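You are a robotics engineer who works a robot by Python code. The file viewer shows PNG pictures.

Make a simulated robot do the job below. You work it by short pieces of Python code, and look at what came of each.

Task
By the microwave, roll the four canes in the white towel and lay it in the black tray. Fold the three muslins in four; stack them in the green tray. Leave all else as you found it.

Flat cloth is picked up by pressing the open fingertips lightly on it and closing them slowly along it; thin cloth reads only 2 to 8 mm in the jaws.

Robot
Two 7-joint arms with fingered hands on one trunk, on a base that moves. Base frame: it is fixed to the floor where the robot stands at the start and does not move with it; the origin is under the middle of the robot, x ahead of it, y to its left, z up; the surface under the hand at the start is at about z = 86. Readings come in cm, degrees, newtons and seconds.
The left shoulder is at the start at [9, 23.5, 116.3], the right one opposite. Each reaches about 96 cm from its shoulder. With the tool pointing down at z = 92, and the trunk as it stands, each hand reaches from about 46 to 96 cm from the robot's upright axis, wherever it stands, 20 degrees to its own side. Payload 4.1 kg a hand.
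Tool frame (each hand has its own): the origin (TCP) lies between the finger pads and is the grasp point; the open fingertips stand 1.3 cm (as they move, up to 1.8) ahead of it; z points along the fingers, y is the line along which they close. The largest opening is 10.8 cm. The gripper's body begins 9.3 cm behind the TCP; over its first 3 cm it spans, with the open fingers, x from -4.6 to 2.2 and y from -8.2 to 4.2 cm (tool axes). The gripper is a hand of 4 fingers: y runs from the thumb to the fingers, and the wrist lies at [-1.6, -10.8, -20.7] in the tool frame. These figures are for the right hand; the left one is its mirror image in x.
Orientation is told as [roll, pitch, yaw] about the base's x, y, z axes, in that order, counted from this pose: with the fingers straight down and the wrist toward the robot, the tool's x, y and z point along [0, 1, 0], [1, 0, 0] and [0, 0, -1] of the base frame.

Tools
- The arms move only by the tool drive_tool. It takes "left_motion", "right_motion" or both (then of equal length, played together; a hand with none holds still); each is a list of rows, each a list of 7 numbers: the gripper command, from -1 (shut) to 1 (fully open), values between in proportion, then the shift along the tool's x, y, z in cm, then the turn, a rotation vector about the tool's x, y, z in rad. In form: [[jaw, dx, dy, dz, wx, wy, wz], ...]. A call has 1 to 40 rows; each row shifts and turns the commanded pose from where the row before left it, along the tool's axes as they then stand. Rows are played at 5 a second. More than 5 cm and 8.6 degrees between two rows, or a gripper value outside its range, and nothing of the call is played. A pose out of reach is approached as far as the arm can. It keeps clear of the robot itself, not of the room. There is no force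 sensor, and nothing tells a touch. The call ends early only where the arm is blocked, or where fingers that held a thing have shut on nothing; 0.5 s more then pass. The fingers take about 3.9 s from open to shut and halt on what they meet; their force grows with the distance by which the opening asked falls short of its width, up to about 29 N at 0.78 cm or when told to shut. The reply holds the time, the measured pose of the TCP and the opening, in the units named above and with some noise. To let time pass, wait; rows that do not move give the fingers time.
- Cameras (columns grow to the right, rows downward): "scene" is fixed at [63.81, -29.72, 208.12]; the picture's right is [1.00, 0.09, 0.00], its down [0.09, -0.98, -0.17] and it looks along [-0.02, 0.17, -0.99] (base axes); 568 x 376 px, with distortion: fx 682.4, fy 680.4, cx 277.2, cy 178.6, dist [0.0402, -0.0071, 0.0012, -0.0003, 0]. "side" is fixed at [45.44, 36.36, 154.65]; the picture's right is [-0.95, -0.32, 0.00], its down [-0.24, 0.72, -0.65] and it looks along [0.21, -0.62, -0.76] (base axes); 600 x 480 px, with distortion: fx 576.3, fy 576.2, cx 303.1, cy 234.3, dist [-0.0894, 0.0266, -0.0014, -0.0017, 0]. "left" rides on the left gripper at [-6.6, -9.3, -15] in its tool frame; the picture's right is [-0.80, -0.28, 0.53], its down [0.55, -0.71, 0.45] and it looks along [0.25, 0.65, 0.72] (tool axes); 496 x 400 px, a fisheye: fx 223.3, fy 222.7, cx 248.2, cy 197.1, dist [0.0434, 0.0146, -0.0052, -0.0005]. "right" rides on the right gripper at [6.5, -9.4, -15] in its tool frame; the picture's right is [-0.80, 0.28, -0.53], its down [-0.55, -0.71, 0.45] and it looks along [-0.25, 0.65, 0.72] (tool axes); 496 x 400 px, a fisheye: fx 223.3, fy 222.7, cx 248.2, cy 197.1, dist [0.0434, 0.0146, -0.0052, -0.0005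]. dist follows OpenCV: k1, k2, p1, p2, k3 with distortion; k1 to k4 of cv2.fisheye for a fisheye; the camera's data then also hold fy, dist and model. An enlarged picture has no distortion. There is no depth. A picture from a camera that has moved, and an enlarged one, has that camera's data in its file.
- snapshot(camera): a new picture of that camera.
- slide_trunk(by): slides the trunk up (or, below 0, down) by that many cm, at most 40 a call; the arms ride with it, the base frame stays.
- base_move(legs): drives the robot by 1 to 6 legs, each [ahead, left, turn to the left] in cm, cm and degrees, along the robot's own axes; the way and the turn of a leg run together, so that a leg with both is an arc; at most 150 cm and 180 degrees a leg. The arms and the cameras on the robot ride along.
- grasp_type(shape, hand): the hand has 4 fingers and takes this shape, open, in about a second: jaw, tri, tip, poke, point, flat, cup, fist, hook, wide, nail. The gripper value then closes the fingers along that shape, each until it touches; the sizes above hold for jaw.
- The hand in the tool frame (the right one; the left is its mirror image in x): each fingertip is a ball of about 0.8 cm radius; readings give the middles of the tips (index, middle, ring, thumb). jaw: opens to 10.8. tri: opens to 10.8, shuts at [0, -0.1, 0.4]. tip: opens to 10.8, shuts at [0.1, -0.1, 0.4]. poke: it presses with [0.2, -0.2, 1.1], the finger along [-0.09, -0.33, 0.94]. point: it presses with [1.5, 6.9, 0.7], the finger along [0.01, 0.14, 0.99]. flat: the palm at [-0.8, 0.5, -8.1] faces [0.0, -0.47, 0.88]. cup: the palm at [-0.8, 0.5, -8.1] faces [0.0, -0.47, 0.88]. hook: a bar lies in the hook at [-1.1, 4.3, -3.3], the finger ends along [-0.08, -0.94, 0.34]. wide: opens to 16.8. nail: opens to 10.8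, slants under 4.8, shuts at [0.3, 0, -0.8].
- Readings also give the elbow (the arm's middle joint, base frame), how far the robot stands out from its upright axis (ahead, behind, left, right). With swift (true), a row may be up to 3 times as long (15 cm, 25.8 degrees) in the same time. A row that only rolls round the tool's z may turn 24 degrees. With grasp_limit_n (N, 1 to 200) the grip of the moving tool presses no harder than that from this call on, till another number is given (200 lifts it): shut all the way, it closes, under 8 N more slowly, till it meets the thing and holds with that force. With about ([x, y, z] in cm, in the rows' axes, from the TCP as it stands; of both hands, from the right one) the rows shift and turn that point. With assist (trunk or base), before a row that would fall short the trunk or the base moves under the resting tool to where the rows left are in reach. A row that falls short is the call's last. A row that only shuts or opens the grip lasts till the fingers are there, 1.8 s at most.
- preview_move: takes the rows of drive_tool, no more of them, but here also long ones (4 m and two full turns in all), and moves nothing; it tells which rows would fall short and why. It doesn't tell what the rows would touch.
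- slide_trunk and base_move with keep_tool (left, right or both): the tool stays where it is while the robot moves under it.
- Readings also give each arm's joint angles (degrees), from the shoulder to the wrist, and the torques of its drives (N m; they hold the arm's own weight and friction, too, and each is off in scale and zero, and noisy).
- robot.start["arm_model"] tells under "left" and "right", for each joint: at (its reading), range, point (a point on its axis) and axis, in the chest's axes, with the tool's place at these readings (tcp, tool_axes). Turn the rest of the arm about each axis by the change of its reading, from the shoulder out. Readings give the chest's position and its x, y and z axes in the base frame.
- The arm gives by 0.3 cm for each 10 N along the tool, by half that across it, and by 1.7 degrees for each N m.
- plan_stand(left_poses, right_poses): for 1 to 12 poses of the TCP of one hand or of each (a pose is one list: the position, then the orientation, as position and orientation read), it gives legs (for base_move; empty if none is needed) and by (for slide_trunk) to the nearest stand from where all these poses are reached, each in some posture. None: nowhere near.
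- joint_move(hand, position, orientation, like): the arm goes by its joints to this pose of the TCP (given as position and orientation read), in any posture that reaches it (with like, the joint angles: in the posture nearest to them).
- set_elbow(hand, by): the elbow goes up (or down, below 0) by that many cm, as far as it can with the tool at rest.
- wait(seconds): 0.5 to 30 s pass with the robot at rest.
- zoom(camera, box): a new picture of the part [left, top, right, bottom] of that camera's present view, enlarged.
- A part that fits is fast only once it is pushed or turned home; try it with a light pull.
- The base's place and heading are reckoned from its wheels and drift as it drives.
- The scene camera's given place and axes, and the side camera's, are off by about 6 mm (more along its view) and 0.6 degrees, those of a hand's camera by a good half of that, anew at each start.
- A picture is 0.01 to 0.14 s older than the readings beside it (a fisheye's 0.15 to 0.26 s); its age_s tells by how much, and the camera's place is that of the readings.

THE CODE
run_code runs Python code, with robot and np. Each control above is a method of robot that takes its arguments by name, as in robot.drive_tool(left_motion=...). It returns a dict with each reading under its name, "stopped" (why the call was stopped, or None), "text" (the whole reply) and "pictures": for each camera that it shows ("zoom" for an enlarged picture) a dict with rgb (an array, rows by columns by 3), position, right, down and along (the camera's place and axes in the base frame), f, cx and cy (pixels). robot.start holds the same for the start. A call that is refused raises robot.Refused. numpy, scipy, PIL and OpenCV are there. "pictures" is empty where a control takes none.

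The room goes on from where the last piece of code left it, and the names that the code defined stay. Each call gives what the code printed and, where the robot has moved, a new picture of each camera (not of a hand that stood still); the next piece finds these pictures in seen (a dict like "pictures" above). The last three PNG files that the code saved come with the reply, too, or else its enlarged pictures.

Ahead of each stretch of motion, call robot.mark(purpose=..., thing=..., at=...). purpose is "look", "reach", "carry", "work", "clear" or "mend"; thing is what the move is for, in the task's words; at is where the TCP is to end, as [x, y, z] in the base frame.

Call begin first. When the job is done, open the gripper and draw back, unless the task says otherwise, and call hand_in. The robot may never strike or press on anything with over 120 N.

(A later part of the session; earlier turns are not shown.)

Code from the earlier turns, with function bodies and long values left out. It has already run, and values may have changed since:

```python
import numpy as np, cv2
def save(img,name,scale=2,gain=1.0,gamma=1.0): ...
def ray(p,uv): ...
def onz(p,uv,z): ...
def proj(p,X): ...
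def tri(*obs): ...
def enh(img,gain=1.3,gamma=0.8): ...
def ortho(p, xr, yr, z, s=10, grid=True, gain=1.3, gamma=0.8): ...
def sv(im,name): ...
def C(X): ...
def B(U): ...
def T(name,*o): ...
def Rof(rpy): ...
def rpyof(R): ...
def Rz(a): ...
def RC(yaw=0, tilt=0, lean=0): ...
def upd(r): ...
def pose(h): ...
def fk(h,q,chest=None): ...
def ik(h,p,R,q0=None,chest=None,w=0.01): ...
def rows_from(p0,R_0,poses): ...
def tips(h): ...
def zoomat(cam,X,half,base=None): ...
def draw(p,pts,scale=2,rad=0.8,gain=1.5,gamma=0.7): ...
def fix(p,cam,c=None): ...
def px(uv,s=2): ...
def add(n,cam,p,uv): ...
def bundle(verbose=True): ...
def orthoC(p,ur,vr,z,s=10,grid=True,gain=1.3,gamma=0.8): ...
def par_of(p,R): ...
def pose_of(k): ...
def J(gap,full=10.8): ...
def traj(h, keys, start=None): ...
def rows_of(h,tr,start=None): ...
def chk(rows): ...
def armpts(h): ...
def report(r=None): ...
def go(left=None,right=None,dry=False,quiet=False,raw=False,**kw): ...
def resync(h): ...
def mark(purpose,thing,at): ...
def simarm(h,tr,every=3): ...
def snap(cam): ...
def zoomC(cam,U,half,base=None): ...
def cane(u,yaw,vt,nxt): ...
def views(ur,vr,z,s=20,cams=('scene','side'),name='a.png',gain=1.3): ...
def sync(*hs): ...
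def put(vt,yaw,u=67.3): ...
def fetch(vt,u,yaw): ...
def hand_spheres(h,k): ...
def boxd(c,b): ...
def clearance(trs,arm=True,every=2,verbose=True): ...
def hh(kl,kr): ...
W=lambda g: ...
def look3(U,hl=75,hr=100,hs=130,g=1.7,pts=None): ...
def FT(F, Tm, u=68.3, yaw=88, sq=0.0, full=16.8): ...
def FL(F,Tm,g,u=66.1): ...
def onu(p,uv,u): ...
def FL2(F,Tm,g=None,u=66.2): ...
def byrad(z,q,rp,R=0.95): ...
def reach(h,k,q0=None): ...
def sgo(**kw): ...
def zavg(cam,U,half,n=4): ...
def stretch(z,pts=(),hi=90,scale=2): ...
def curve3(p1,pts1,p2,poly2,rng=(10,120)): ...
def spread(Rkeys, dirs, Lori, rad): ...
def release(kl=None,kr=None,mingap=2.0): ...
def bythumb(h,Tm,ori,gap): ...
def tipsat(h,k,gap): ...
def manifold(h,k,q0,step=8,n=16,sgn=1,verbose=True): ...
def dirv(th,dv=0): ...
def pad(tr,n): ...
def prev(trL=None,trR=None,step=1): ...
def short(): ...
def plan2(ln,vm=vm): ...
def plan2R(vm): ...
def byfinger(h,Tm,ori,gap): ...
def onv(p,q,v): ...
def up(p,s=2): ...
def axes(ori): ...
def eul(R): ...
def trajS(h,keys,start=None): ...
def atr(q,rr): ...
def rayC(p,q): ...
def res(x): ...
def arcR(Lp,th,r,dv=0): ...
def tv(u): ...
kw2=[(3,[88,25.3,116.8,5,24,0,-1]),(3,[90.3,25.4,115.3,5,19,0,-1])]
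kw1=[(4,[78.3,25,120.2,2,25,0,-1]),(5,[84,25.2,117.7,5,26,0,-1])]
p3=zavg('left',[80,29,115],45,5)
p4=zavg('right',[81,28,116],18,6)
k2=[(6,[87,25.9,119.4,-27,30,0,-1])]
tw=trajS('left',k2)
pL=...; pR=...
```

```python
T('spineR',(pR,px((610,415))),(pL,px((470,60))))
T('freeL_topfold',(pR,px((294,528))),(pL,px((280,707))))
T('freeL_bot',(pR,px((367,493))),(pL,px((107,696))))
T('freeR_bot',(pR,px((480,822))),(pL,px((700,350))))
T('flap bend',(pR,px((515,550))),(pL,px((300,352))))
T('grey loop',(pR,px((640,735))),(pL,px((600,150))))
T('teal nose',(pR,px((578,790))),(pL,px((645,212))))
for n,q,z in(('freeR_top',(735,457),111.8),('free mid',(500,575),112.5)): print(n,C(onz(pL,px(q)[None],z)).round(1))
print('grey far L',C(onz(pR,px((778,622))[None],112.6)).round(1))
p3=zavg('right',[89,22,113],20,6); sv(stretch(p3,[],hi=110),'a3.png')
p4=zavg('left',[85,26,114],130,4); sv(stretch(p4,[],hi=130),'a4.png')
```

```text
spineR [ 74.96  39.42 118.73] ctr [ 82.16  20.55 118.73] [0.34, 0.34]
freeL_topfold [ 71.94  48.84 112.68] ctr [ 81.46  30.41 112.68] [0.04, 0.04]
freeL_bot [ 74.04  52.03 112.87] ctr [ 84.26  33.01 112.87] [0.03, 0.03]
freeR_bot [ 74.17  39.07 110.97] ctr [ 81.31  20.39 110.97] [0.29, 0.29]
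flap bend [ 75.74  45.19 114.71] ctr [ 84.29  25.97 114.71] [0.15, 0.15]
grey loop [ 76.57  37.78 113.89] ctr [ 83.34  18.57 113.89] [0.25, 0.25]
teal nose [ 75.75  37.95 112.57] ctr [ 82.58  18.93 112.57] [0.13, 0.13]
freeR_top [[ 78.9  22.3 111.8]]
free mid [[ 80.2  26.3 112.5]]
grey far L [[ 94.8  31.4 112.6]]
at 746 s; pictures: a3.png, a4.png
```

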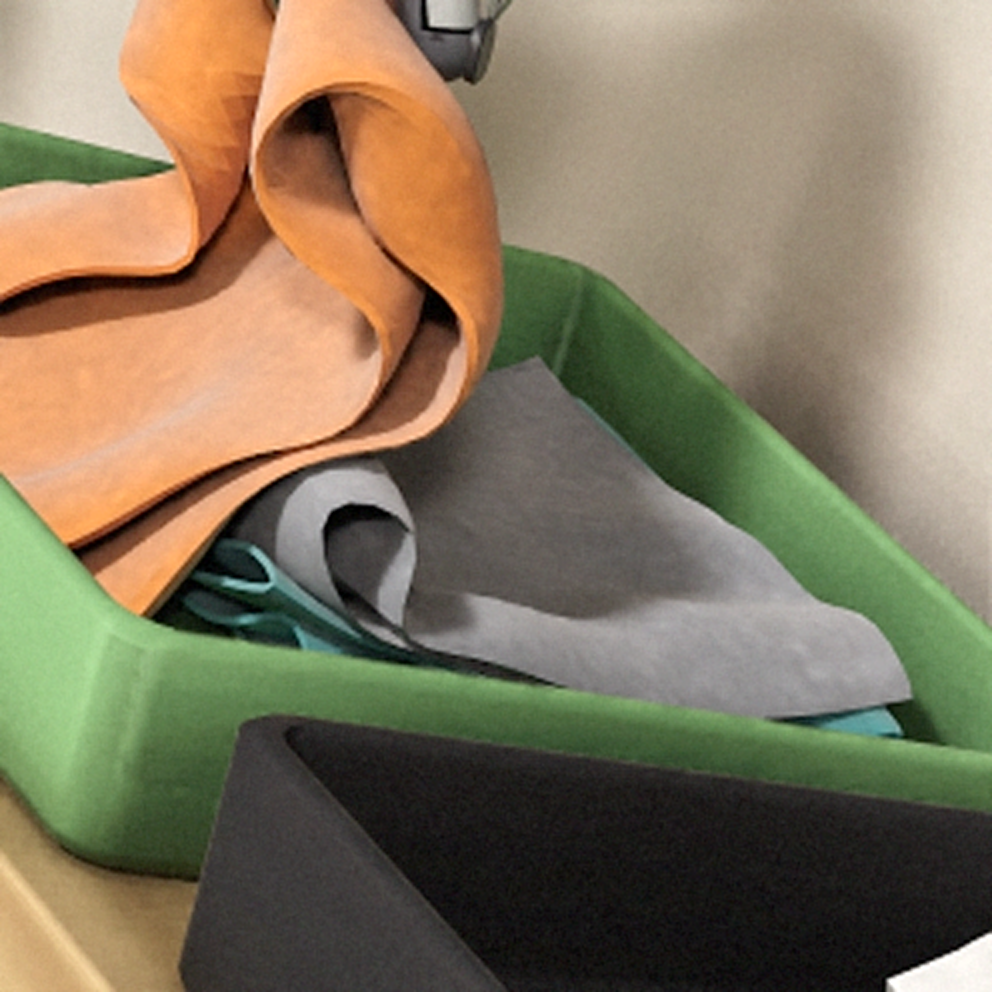

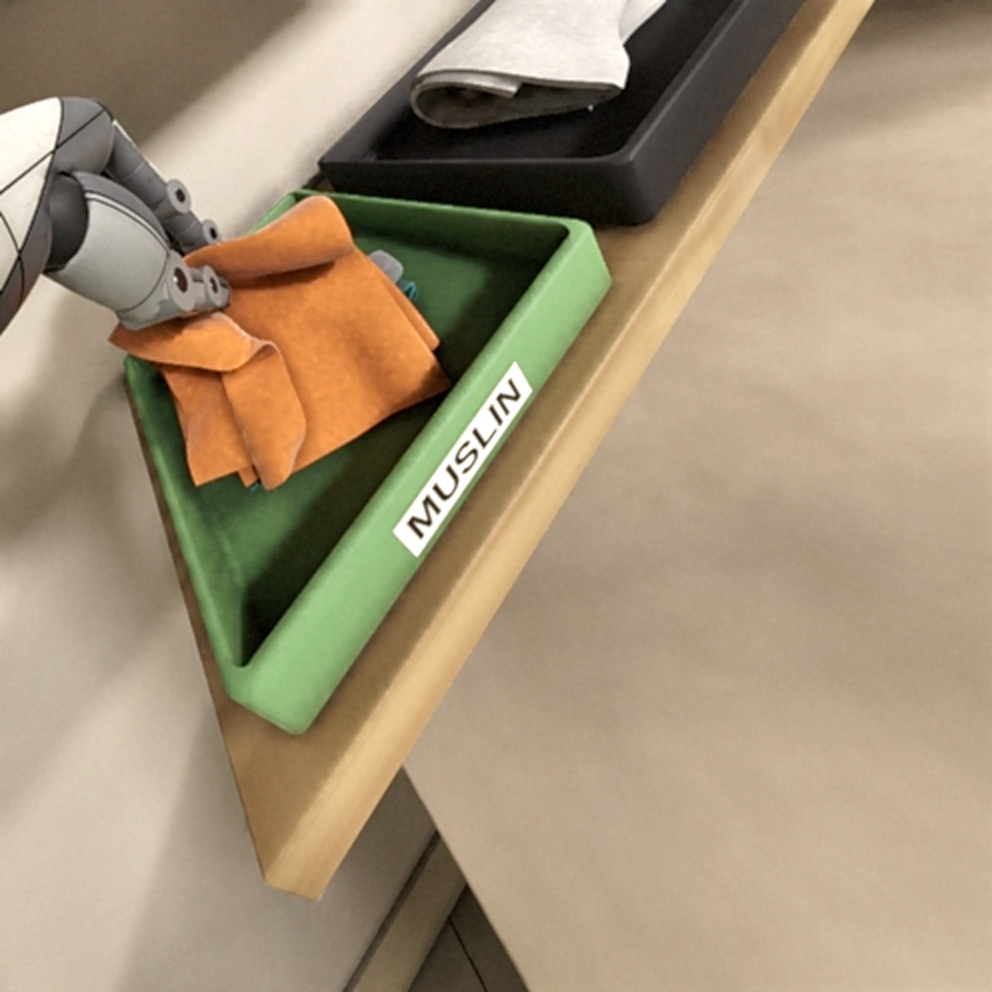

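```python
k3=[(3,[84,25.2,122.3,-24,37,0,-1]),(4,[80.5,22.6,124.2,-18,39,0,-1])]
tw=trajS('left',k3); clearance({'left':tw},every=1)
ok=prev(tw)
```

```text
close: {('left', 'cab'): (2.0, 0, 9)} hands (46.4, 6, (np.int64(10), np.int64(4)))
['every row is in reach']
at 746 s; pictures: scene, side
```

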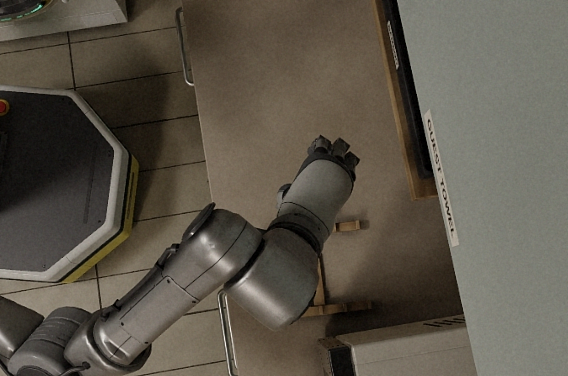

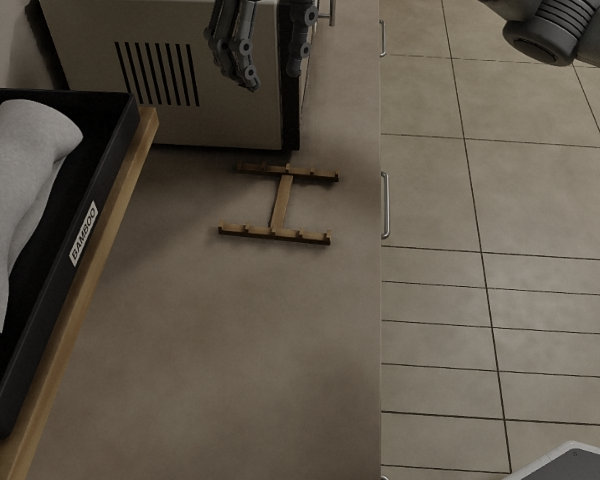

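```python
mark('mend','orange muslin',k3[-1][1])
sgo(left=tw,raw=True)
pR=zavg('right',[83,23,117],32,5); sv(stretch(pR,[],hi=130),'a1.png')
pL=zavg('left',[80,24,117],100,5); sv(stretch(pL,[],hi=150),'a2.png')
```

```text
t 747.8 wall 24.4 stopped None
left [ 8.040e+01  2.260e+01  1.241e+02 -1.800e+01  3.890e+01  1.000e-01] err [-0.08  0.03 -0.1   0.   -0.1   0.1 ] gap 0.0 elbow [ 40.  33. 106.] q [58.4, 41.9, 5.0, 88.7, 34.8, -72.4, 7.7]
right [ 61.  -27.8 119.   41.9   9.9  13.7] err [-0.04  0.18  0.03 -0.1  -0.1  -0.3 ] gap 4.54 elbow [ 26. -46. 118.] q [80.5, 39.0, -25.9, 72.7, 92.4, -86.5, -3.5]
at 748 s; pictures: scene, left, side, a1.png, a2.png
```

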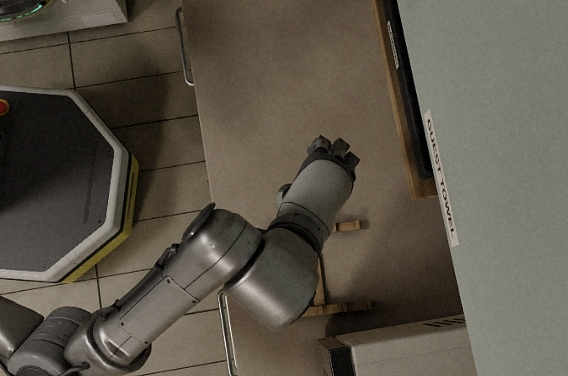

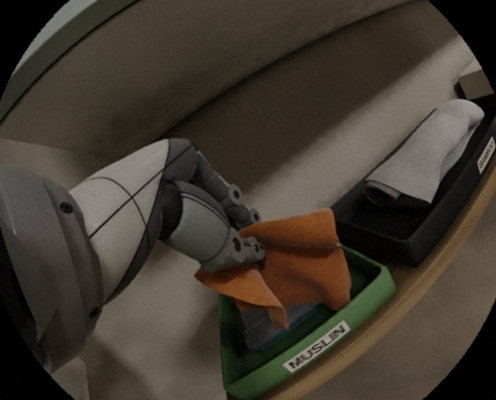

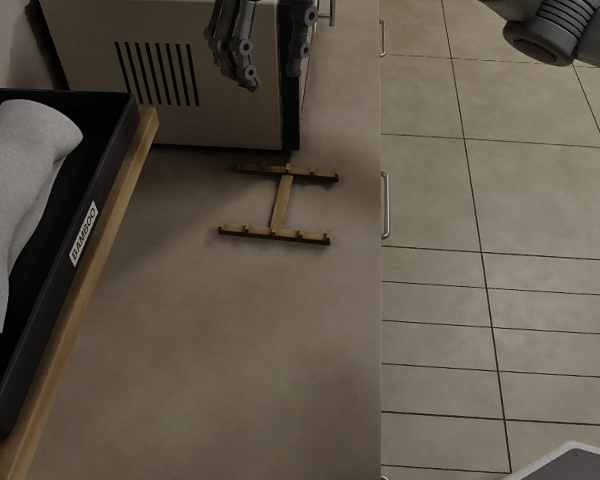

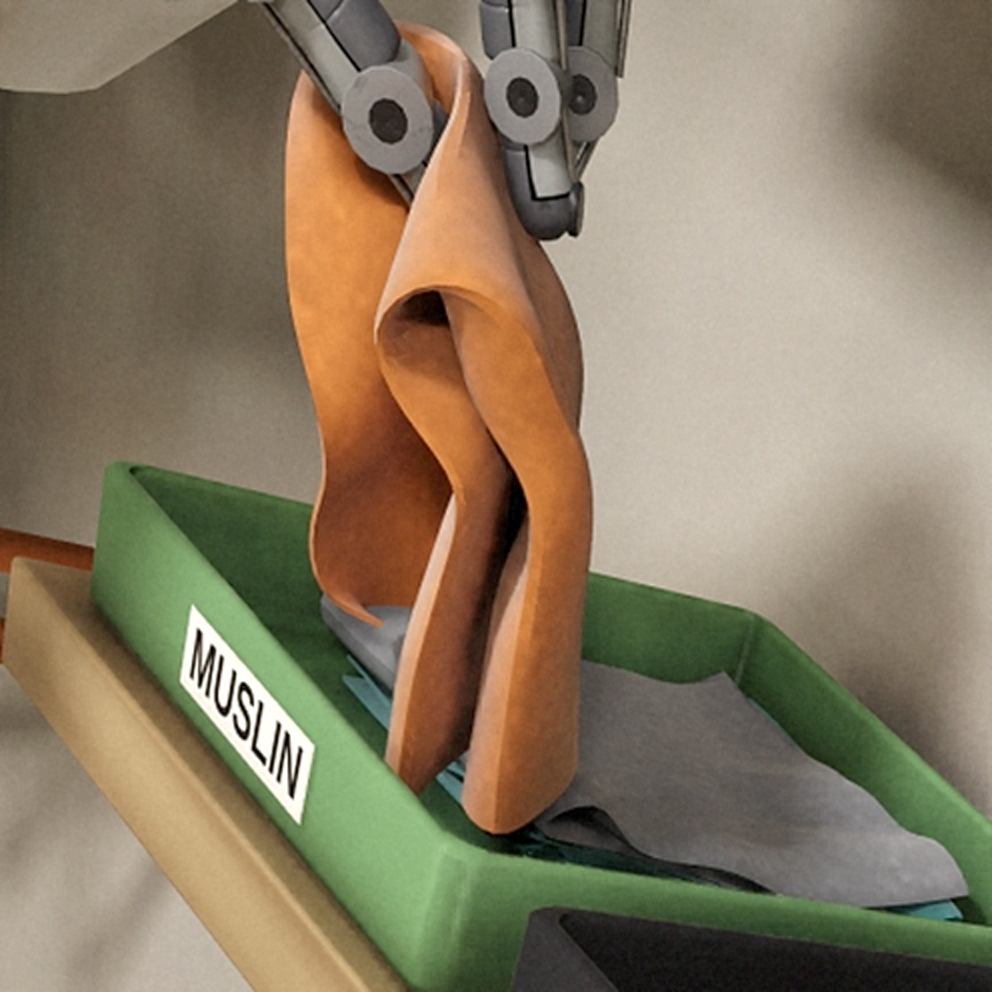

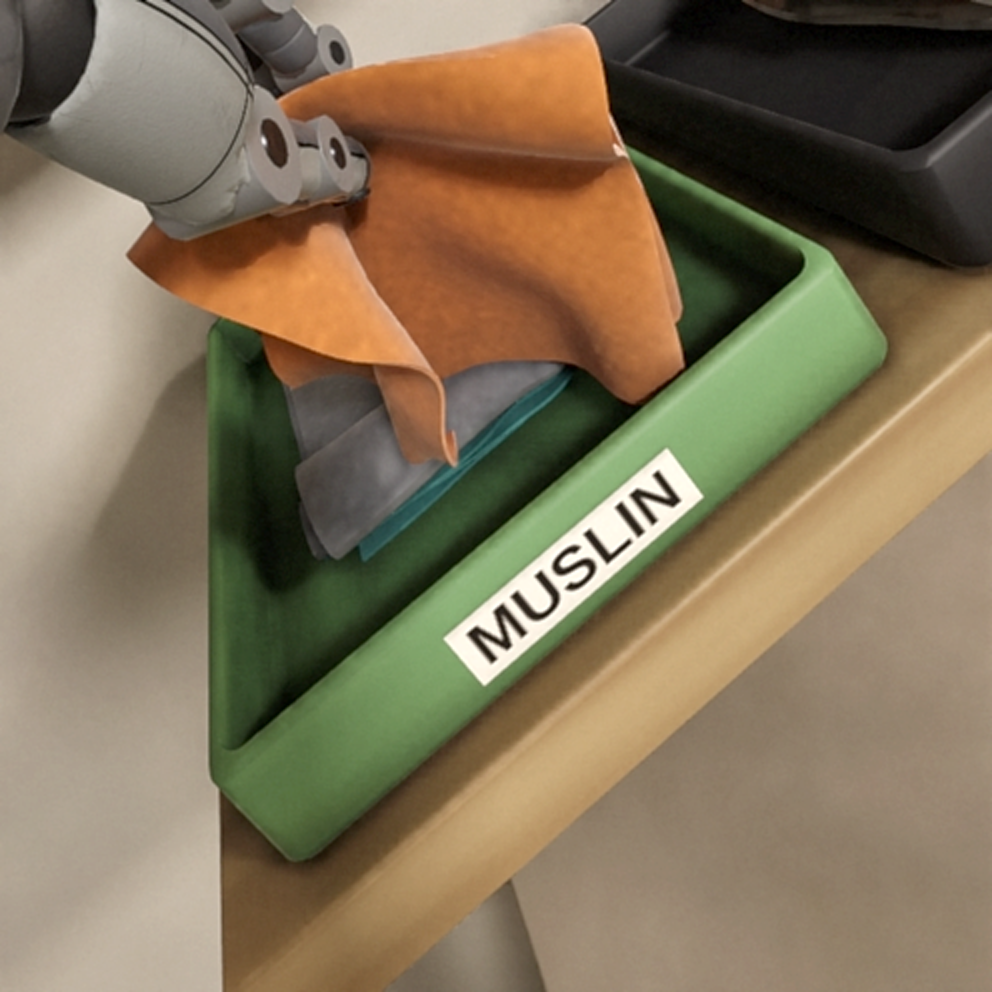

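```python
T('Ltip',(pR,px((383,625))),(pL,px((455,432))))
T('Lcorner',(pR,px((318,585))),(pL,px((452,465))))
T('Rtop',(pR,px((387,765))),(pL,px((684,368))))
T('Rbot',(pR,px((497,832))),(pL,px((681,315))))
T('spineR',(pR,px((430,290))),(pL,px((595,35))))
T('spineL',(pR,px((300,75))),(pL,px((127,256))))
for n,q,z in(('hem mid',(520,361),114),('hem l',(420,380),114),('botL',(292,388),114),('greyL',(335,560),112.5),('tealL',(365,560),111.8)): print(n,C(onz(pL,px(q)[None],z)).round(1))
p3=zavg('left',[81,26,117],45,5); sv(stretch(p3,[],hi=120),'a3.png')
```

```text
Ltip [ 72.45  43.32 114.04] ctr [ 80.65  24.93 114.04] [0.05, 0.05]
Lcorner [ 70.85  43.31 114.54] ctr [ 79.09  25.3  114.54] [0.02, 0.02]
Rtop [ 71.52  36.81 113.22] ctr [ 78.2   18.82 113.22] [0.02, 0.02]
Rbot [ 73.99  36.13 112.57] ctr [ 80.44  17.58 112.57] [0.14, 0.14]
spineR [ 69.88  34.09 122.94] ctr [ 75.97  16.57 122.94] [0.18, 0.18]
spineL [ 69.29  45.59 124.2 ] ctr [ 78.12  27.88 124.2 ] [0.72, 0.72]
hem mid [[ 81.2  22.2 114. ]]
hem l [[ 83.3  25.2 114. ]]
botL [[ 87.6  29.9 114. ]]
greyL [[ 81.5  30.2 112.5]]
tealL [[ 81.5  29.6 111.8]]
at 748 s; pictures: a3.png
```

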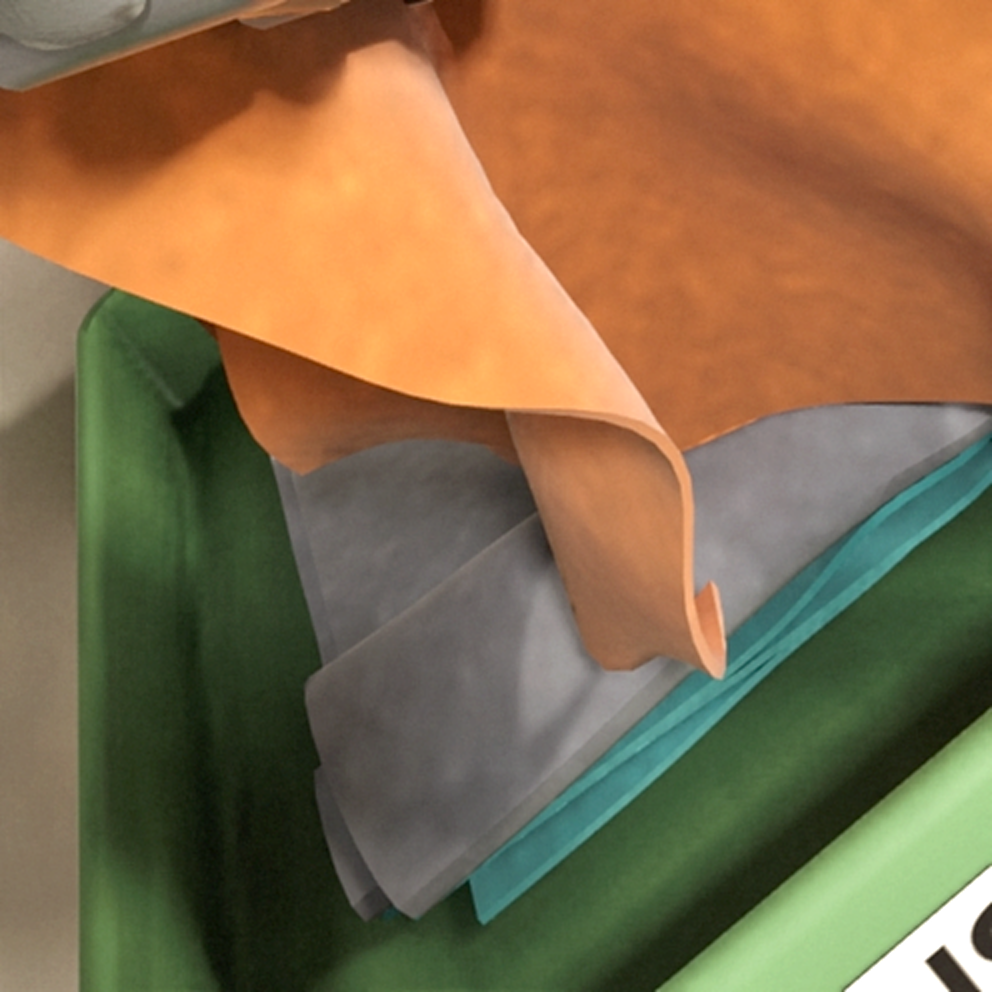

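```python
k4=[(5,[80.8,23.4,125.0,8,41,0,-1])]
tw=trajS('left',k4); clearance({'left':tw},every=1)
if prev(tw):
    mark('carry','orange muslin',k4[-1][1])
    sgo(left=tw,raw=True)
    pR=zavg('right',[83,23,117],32,5); sv(stretch(pR,[],hi=130),'a1.png')
    pL=zavg('left',[80,24,117],90,5); sv(stretch(pL,[],hi=150),'a2.png')
```

```text
close: {} hands (39.1, 4, (np.int64(10), np.int64(4)))
['every row is in reach']
t 749.6 wall 15.8 stopped None
left [ 80.7  23.4 125.    8.4  41.   -0.2] err [-0.13 -0.04 -0.05  0.4  -0.   -0.2 ] gap 0.0 elbow [ 41.  29. 106.] q [60.8, 36.1, -2.8, 88.4, 1.4, -77.9, 28.4]
right [ 60.9 -27.9 119.   41.9  10.   13.7] err [-0.06  0.15  0.04 -0.1  -0.   -0.3 ] gap 4.54 elbow [ 26. -46. 118.] q [80.5, 39.1, -25.9, 72.8, 92.5, -86.5, -3.5]
at 751 s; pictures: scene, left, side, a1.png, a2.png
```

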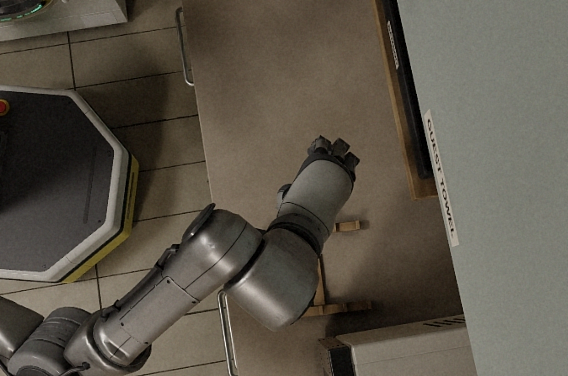

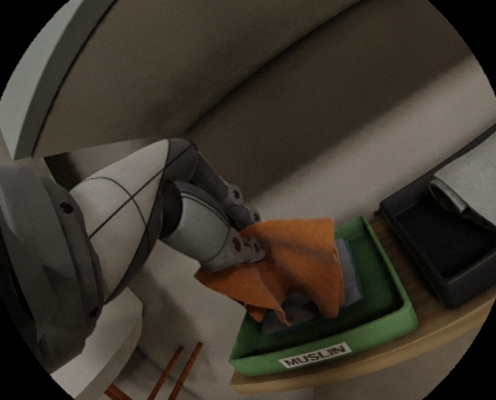

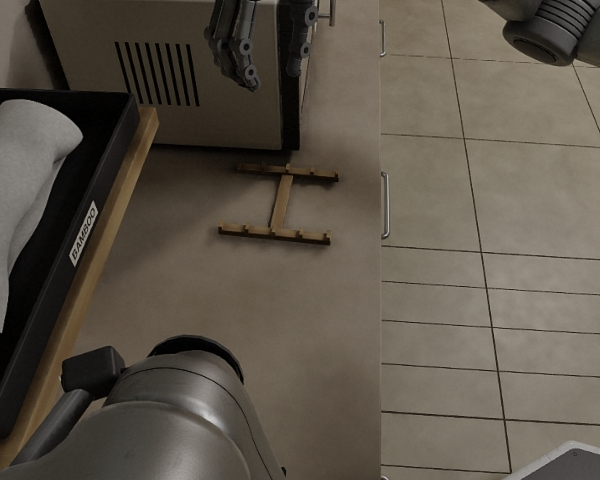

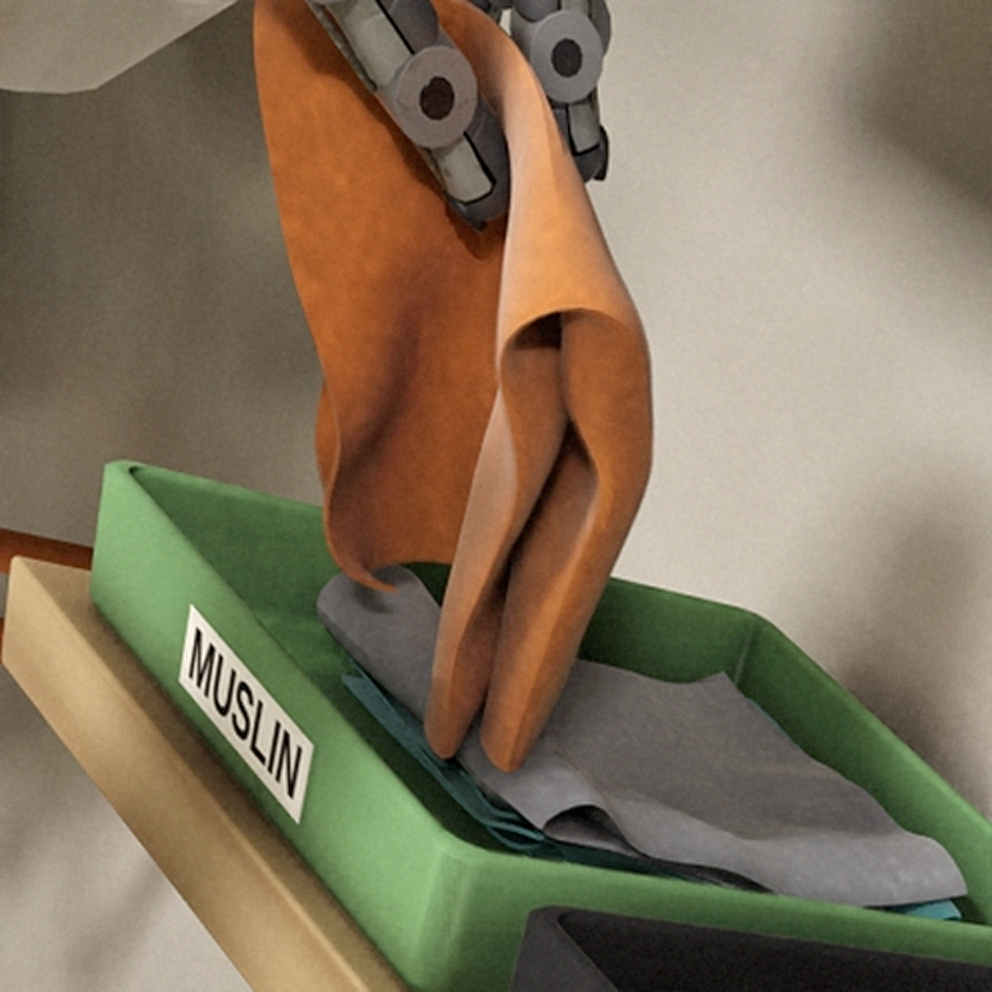

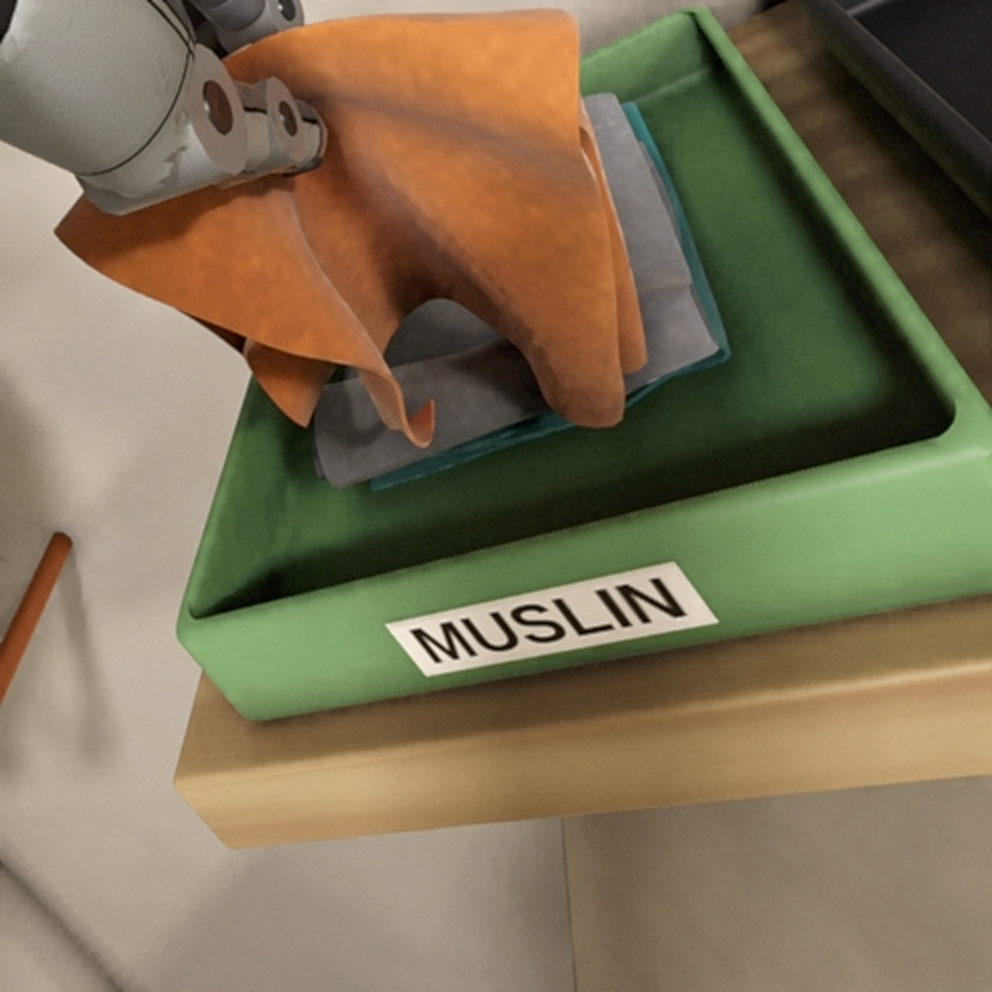

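```python
T('Ltip',(pR,px((397,590))),(pL,px((432,400))))
T('Lcorner',(pR,px((332,545))),(pL,px((425,447))))
T('Rtop',(pR,px((442,757))),(pL,px((615,422))))
T('Rbot',(pR,px((508,772))),(pL,px((645,368))))
T('spineR',(pR,px((555,312))),(pL,px((575,15))))
for n,q,z in(('hem valley',(440,298),116),('hem valley',(440,298),115),('botL',(306,427),115),('botL',(306,427),114)): print(n,C(onz(pL,px(q)[None],z)).round(1))
P=np.array([80.7,23.4,124.6])
for n,q in(('valley',(440,298)),('botL',(306,427))):
    for z in(113,114,115,116,117):
        X=C(onz(pL,px(q)[None],z))[0]; print(n,X.round(1),np.linalg.norm(X-P).round(1))
```

```text
Ltip [ 72.71  43.64 114.82] ctr [ 80.98  25.18 114.82] [0.02, 0.02]
Lcorner [ 70.82  42.79 115.55] ctr [ 78.94  24.8  115.55] [0.07, 0.07]
Rtop [ 73.49  39.71 112.72] ctr [ 80.8   21.17 112.72] [0.03, 0.03]
Rbot [ 74.78  38.83 113.04] ctr [ 81.85  20.01 113.04] [0.09, 0.09]
spineR [ 72.37  34.27 123.46] ctr [ 78.43  16.16 123.46] [0.35, 0.35]
hem valley [[ 83.1  24.2 116. ]]
hem valley [[ 84.4  25.  115. ]]
botL [[ 81.3  29.4 115. ]]
botL [[ 82.4  30.4 114. ]]
valley [ 87.1  26.4 113. ] 13.6
valley [ 85.7  25.6 114. ] 11.9
valley [ 84.4  25.  115. ] 10.4
valley [ 83.1  24.2 116. ] 9.0
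valley [ 81.7  23.5 117. ] 7.7
botL [ 83.5  31.4 113. ] 14.3
botL [ 82.4  30.4 114. ] 12.8
botL [ 81.3  29.4 115. ] 11.3
botL [ 80.1  28.4 116. ] 10.0
botL [ 79.   27.4 117. ] 8.7
at 751 s; pictures: none, as the robot has not moved
```

```python
k5=[(3,[79.4,23.6,123.9,8,31,0,-1]),(2,[80.4,23.9,122.5,8,30,0,-1]),(4,[85.5,24.9,120.0,6,31,0,-1]),(4,[89,25.6,116.9,4,25,0,-1])]
tw=trajS('left',k5); clearance({'left':tw},every=1)
if prev(tw):
    mark('carry','orange muslin',[90.2,25.9,115.4])
    sgo(left=tw,raw=True)
    pR=zavg('right',[87,24,115],28,5); sv(stretch(pR,[],hi=120),'a1.png')
    pL=zavg('left',[85,25,114],95,5); sv(stretch(pL,[],hi=130),'a2.png')
```

```text
close: {('left', 'cab'): (2.6, 12, 9)} hands (39.1, 0, (np.int64(10), np.int64(4)))
['every row is in reach']
t 753.7 wall 39.3 stopped None
left [ 89.   25.7 116.7   4.2  25.    0.2] err [-0.04  0.08 -0.17  0.2  -0.    0.2 ] gap 0.0 elbow [ 42.  27. 111.] q [69.5, 36.8, -4.4, 58.4, 13.9, -69.7, 19.1]
right [ 60.9 -27.8 119.   41.9  10.   13.7] err [-0.05  0.15  0.03 -0.1  -0.   -0.3 ] gap 4.54 elbow [ 26. -46. 118.] q [80.5, 39.1, -25.8, 72.9, 92.5, -86.5, -3.4]
at 756 s; pictures: scene, left, side, a1.png, a2.png
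```

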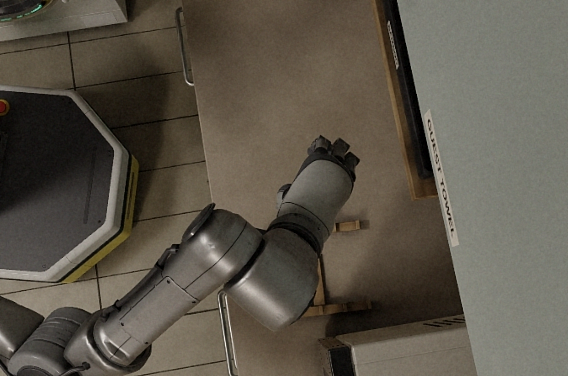

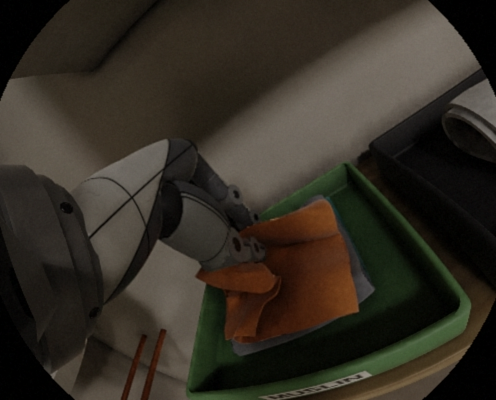

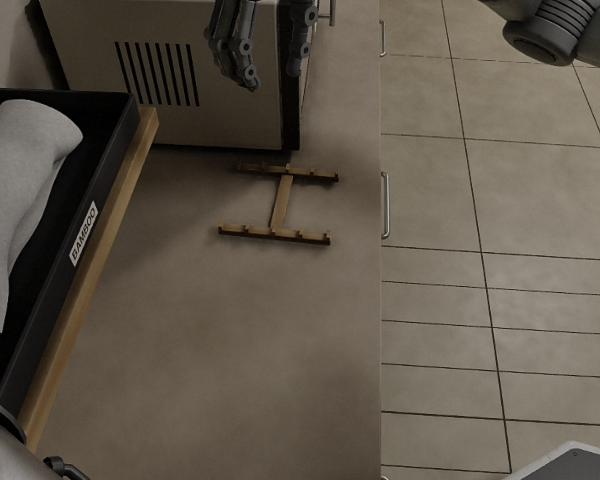

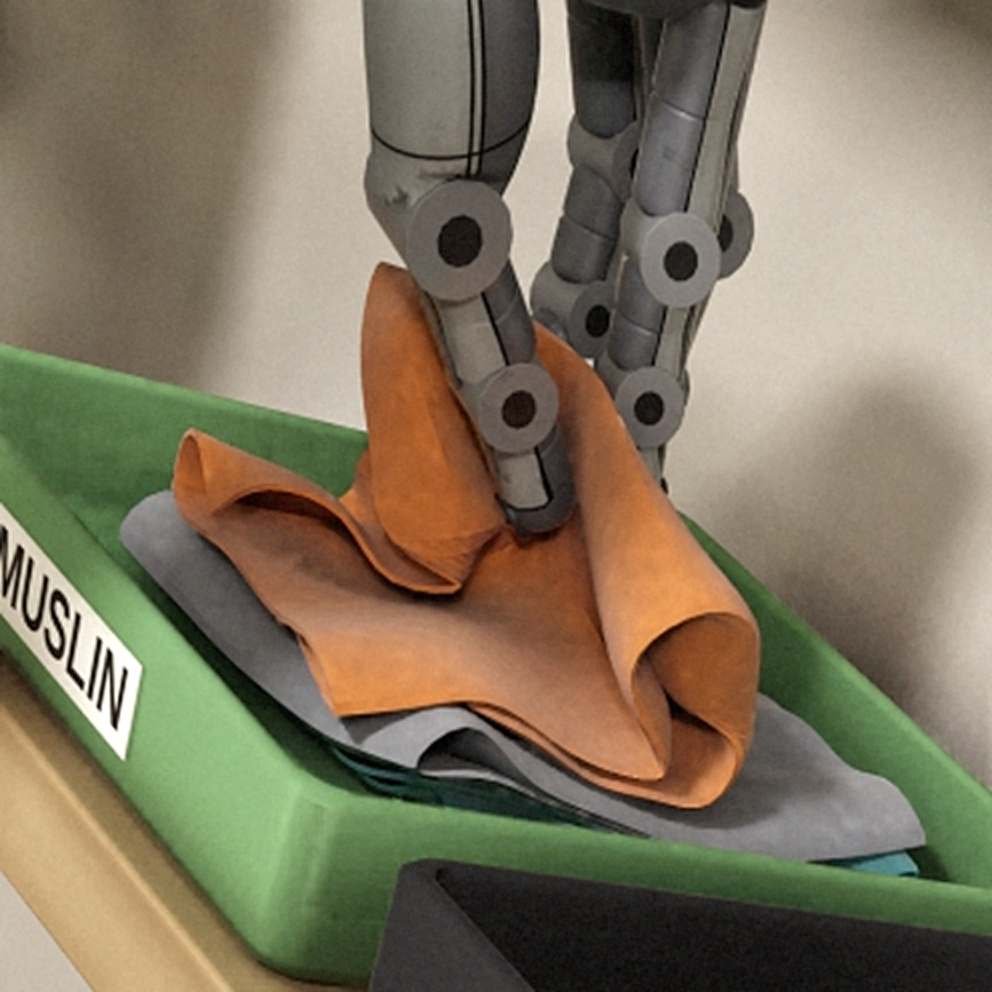

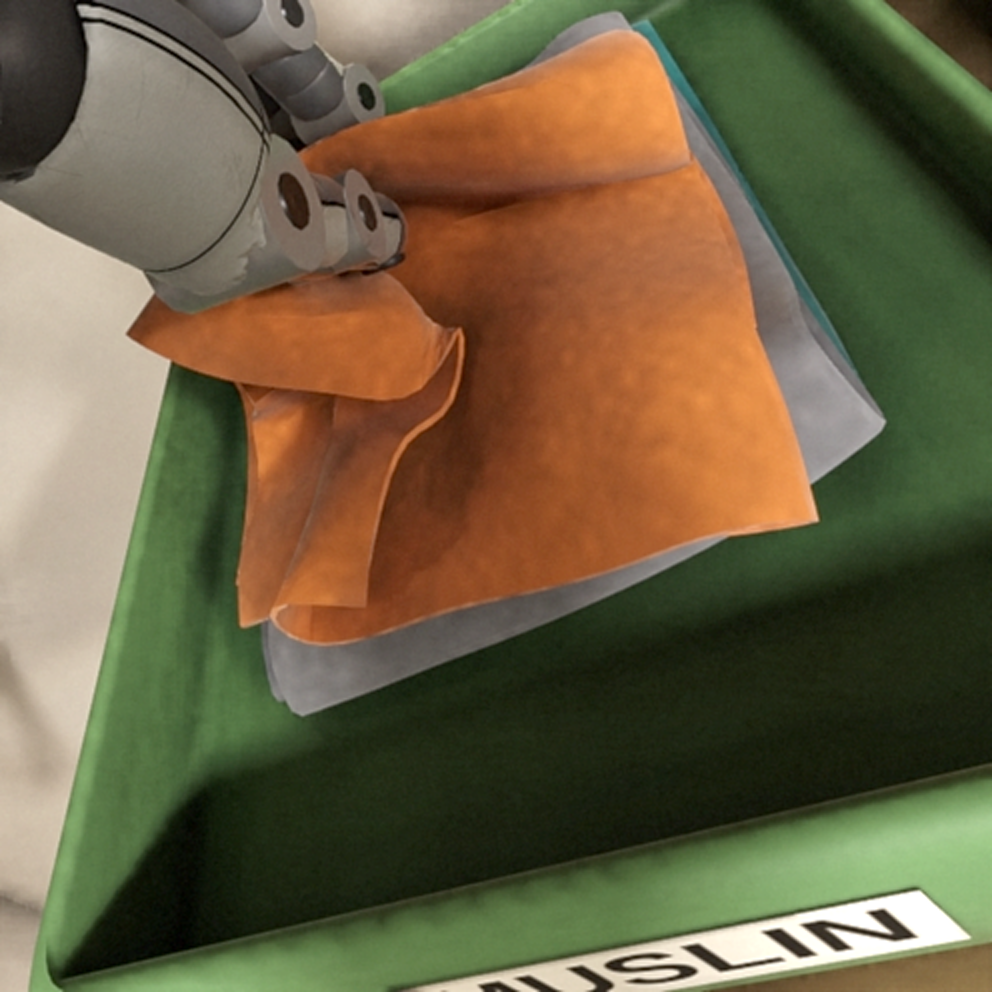

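```python
T('Rtop',(pR,px((338,716))),(pL,px((818,521))))
T('Lfold',(pR,px((190,430))),(pL,px((274,610))))
T('Ltip',(pR,px((210,512))),(pL,px((365,606))))
T('spineR',(pR,px((700,615))),(pL,px((640,35))))
T('spineL',(pR,px((380,265))),(pL,px((127,335))))
T('pleat',(pR,px((455,590))),(pL,px((460,330))))
T('kinkR',(pR,px((660,775))),(pL,px((695,165))))
for n,q,z in(('botL',(242,626),114.2),('hem mid',(550,587),114.2),('greyL',(300,714),113),('greyR',(885,423),112.3)): print(n,C(onz(pL,px(q)[None],z)).round(1))
print(C(tips('left')).round(1))
```

```text
Rtop [ 74.1   38.47 112.7 ] ctr [ 81.1   19.83 112.7 ] [0.03, 0.03]
Lfold [ 72.43  47.17 114.45] ctr [ 81.54  28.67 114.45] [0.01, 0.01]
Ltip [ 72.88  46.05 113.37] ctr [ 81.71  27.48 113.37] [0.02, 0.02]
spineR [ 80.92  38.69 116.57] ctr [ 87.78  18.42 116.57] [0.28, 0.28]
spineL [ 76.26  49.88 117.89] ctr [ 85.9   30.4  117.89] [0.02, 0.02]
pleat [ 77.72  44.32 113.82] ctr [ 86.01  24.65 113.82] [0.05, 0.05]
kinkR [ 81.19  39.28 112.99] ctr [ 88.18  18.93 112.99] [0.02, 0.02]
botL [[ 81.6  29.6 114.2]]
hem mid [[ 80.6  23.5 114.2]]
greyL [[ 80.6  29.2 113. ]]
greyR [[ 82.3  18.3 112.3]]
[[ 89.4  24.7 116.4]
 [ 89.4  26.5 116.3]
 [ 88.9  28.4 116.7]
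 [ 88.   25.6 115.7]]
at 756 s; pictures: none, as the robot has not moved
```

```python
k6=[(3,bythumb('left',[89.2,25.7,114.7],(0,20,0),0)),
    (3,bythumb('left',[89.5,25.8,114.5],(-3,21,0),1.6)),
    (7,bythumb('left',[89.9,25.9,114.5],(-5,27,0),5.2))]
for n,k in k6: print(np.round(k,2))
tw=trajS('left',k6); clearance({'left':tw},every=1)
print(tipsat('left',k6[-1][1],5.2).round(1)); print(tw[:,6].round(2))
if prev(tw):
    mark('clear','orange muslin',k6[-1][1])
    sgo(left=tw,raw=True)
    pR=zavg('right',[88,24,115],28,5); sv(stretch(pR,[],hi=120),'a1.png')
    pL=zavg('left',[87,25,114],90,5); sv(stretch(pL,[],hi=130),'a2.png')
```

```text
[ 89.9   25.8  115.27   0.    20.     0.    -1.  ]
[ 90.93  25.71 115.37  -3.    21.     0.    -0.7 ]
[ 9.2800e+01  2.5360e+01  1.1633e+02 -5.0000e+00  2.7000e+01  0.0000e+00
 -4.0000e-02]
close: {('left', 'cab'): (2.6, 2, 9)} hands (44.1, 0, (np.int64(10), np.int64(4)))
[[ 95.9  24.2 117.5]
 [ 96.   26.1 117.5]
 [ 96.   27.9 117.8]
 [ 89.9  25.9 114.5]]
[-1.   -1.   -1.   -0.9  -0.8  -0.7  -0.61 -0.51 -0.42 -0.32 -0.23 -0.13
 -0.04]
['every row is in reach']
t 760.7 wall 42.8 stopped None
left [ 9.270e+01  2.550e+01  1.162e+02 -4.600e+00  2.670e+01 -1.000e-01] err [-0.05  0.1  -0.15  0.4  -0.3  -0.1 ] gap 5.11 elbow [ 43.  26. 115.] q [75.3, 37.5, -4.7, 43.4, 24.6, -57.7, 5.9]
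right [ 60.9 -27.8 119.   41.9  10.   13.7] err [-0.05  0.15  0.03 -0.1  -0.   -0.3 ] gap 4.54 elbow [ 26. -46. 118.] q [80.5, 39.1, -25.8, 72.9, 92.5, -86.5, -3.4]
at 761 s; pictures: scene, left, side, a1.png, a2.png
```

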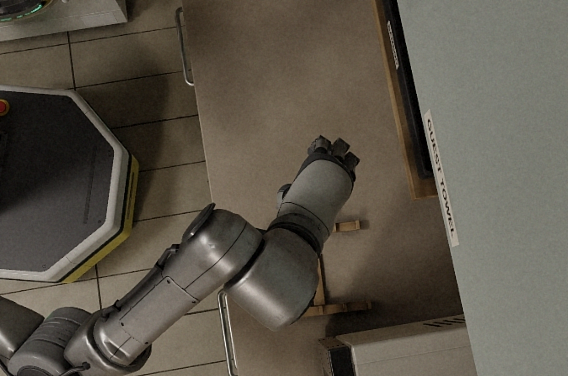

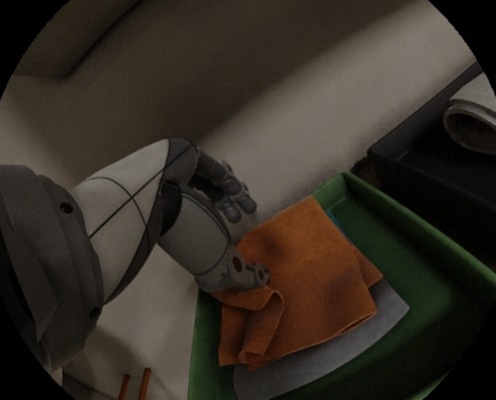

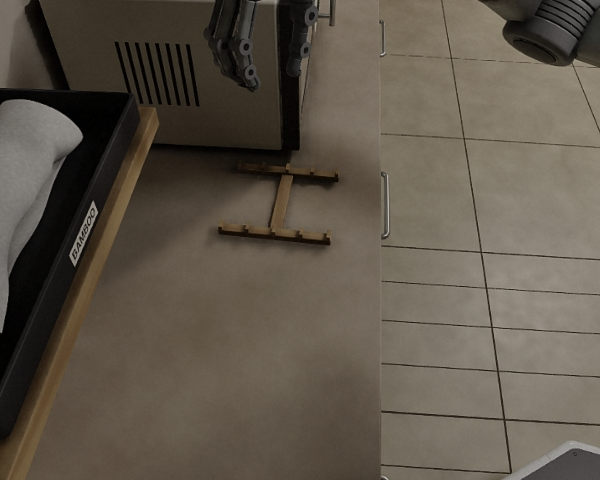

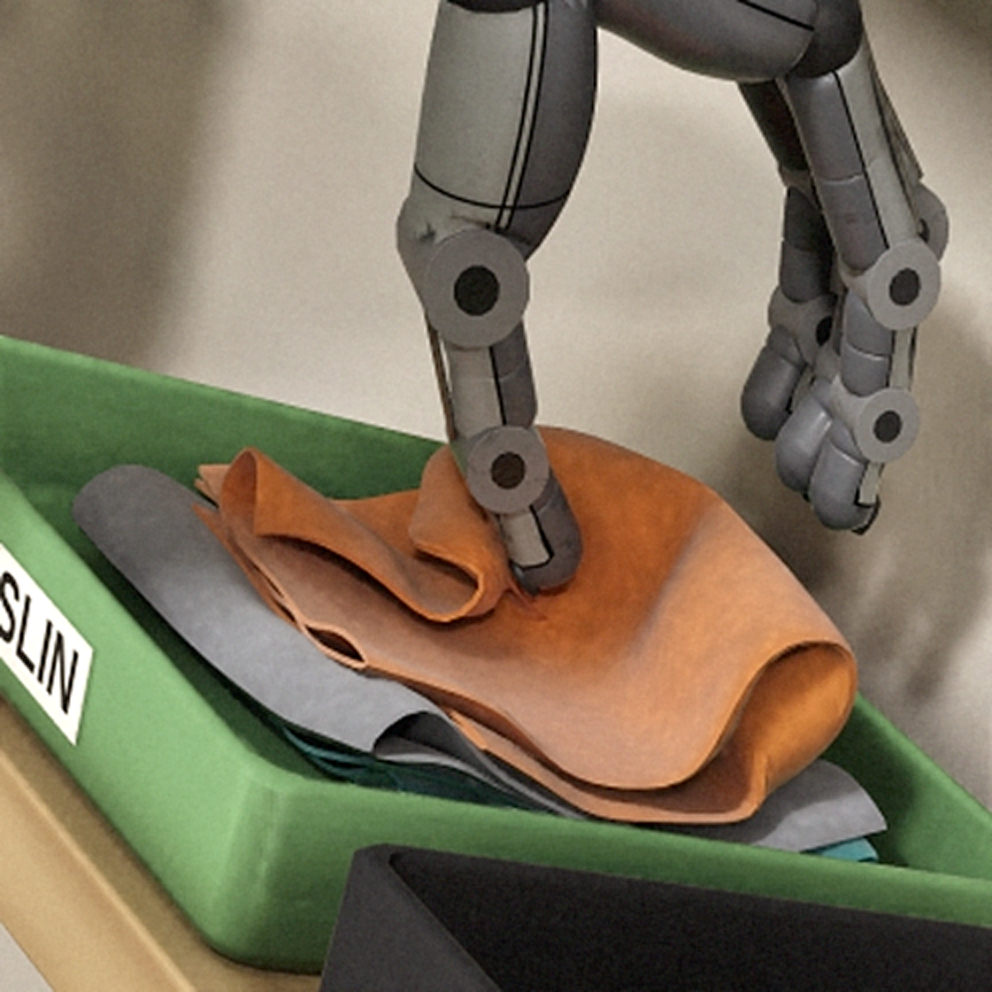

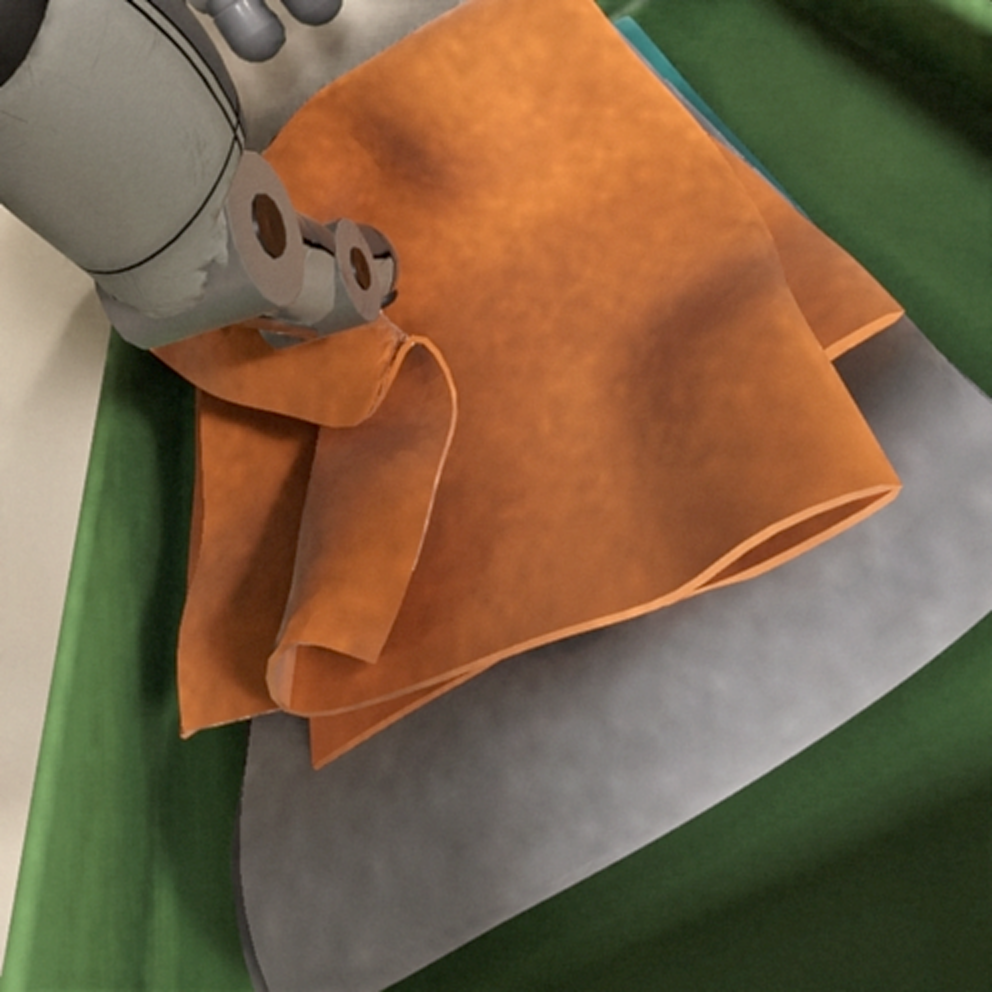

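```python
T('Rtop',(pR,px((366,665))),(pL,px((900,487))))
T('Rbot',(pR,px((487,750))),(pL,px((903,314))))
T('Lfold',(pR,px((248,449))),(pL,px((275,655))))
T('Ltip',(pR,px((258,534))),(pL,px((376,661))))
T('botL',(pR,px((198,466))),(pL,px((184,735))))
T('innerL',(pR,px((192,507))),(pL,px((316,768))))
T('pleat in',(pR,px((482,585))),(pL,px((412,342))))
T('pleat2',(pR,px((412,540))),(pL,px((350,426))))
T('flap edge',(pR,px((440,620))),(pL,px((456,400))))
print(C(tips('left')).round(1), C(pL['position']).round(1))
p3=zavg('right',[88,27,114.5],14,8); sv(stretch(p3,[],hi=100),'a3.png')
p4=zavg('left',[88,27,114],130,5); sv(stretch(p4,[],hi=120),'a4.png')
```

```text
Rtop [ 75.54  38.96 113.52] ctr [ 82.62  19.96 113.52] [0.01, 0.01]
Rbot [ 77.99  38.03 112.88] ctr [ 84.78  18.48 112.88] [0.03, 0.03]
Lfold [ 74.81  47.7  114.19] ctr [ 83.98  28.63 114.19] [0.01, 0.01]
Ltip [ 75.12  46.82 112.9 ] ctr [ 84.07  27.7  112.9 ] [0.04, 0.04]
botL [ 74.66  50.78 112.7 ] ctr [ 84.56  31.65 112.7 ] [0.01, 0.01]
innerL [ 74.    47.95 112.7 ] ctr [ 83.25  29.06 112.7 ] [0.0, 0.0]
pleat in [ 79.76  45.81 113.5 ] ctr [ 88.34  25.62 113.5 ] [0.02, 0.02]
pleat2 [ 78.45  47.1  113.58] ctr [ 87.37  27.18 113.58] [0.03, 0.03]
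flap edge [ 78.91  45.36 112.72] ctr [ 87.41  25.38 112.72] [0.02, 0.02]
[[ 95.8  24.3 117.3]
 [ 96.   26.2 117.3]
 [ 96.   28.1 117.7]
 [ 89.9  26.  114.3]] [ 76.4  20.2 125.6]
at 761 s; pictures: a3.png, a4.png
```

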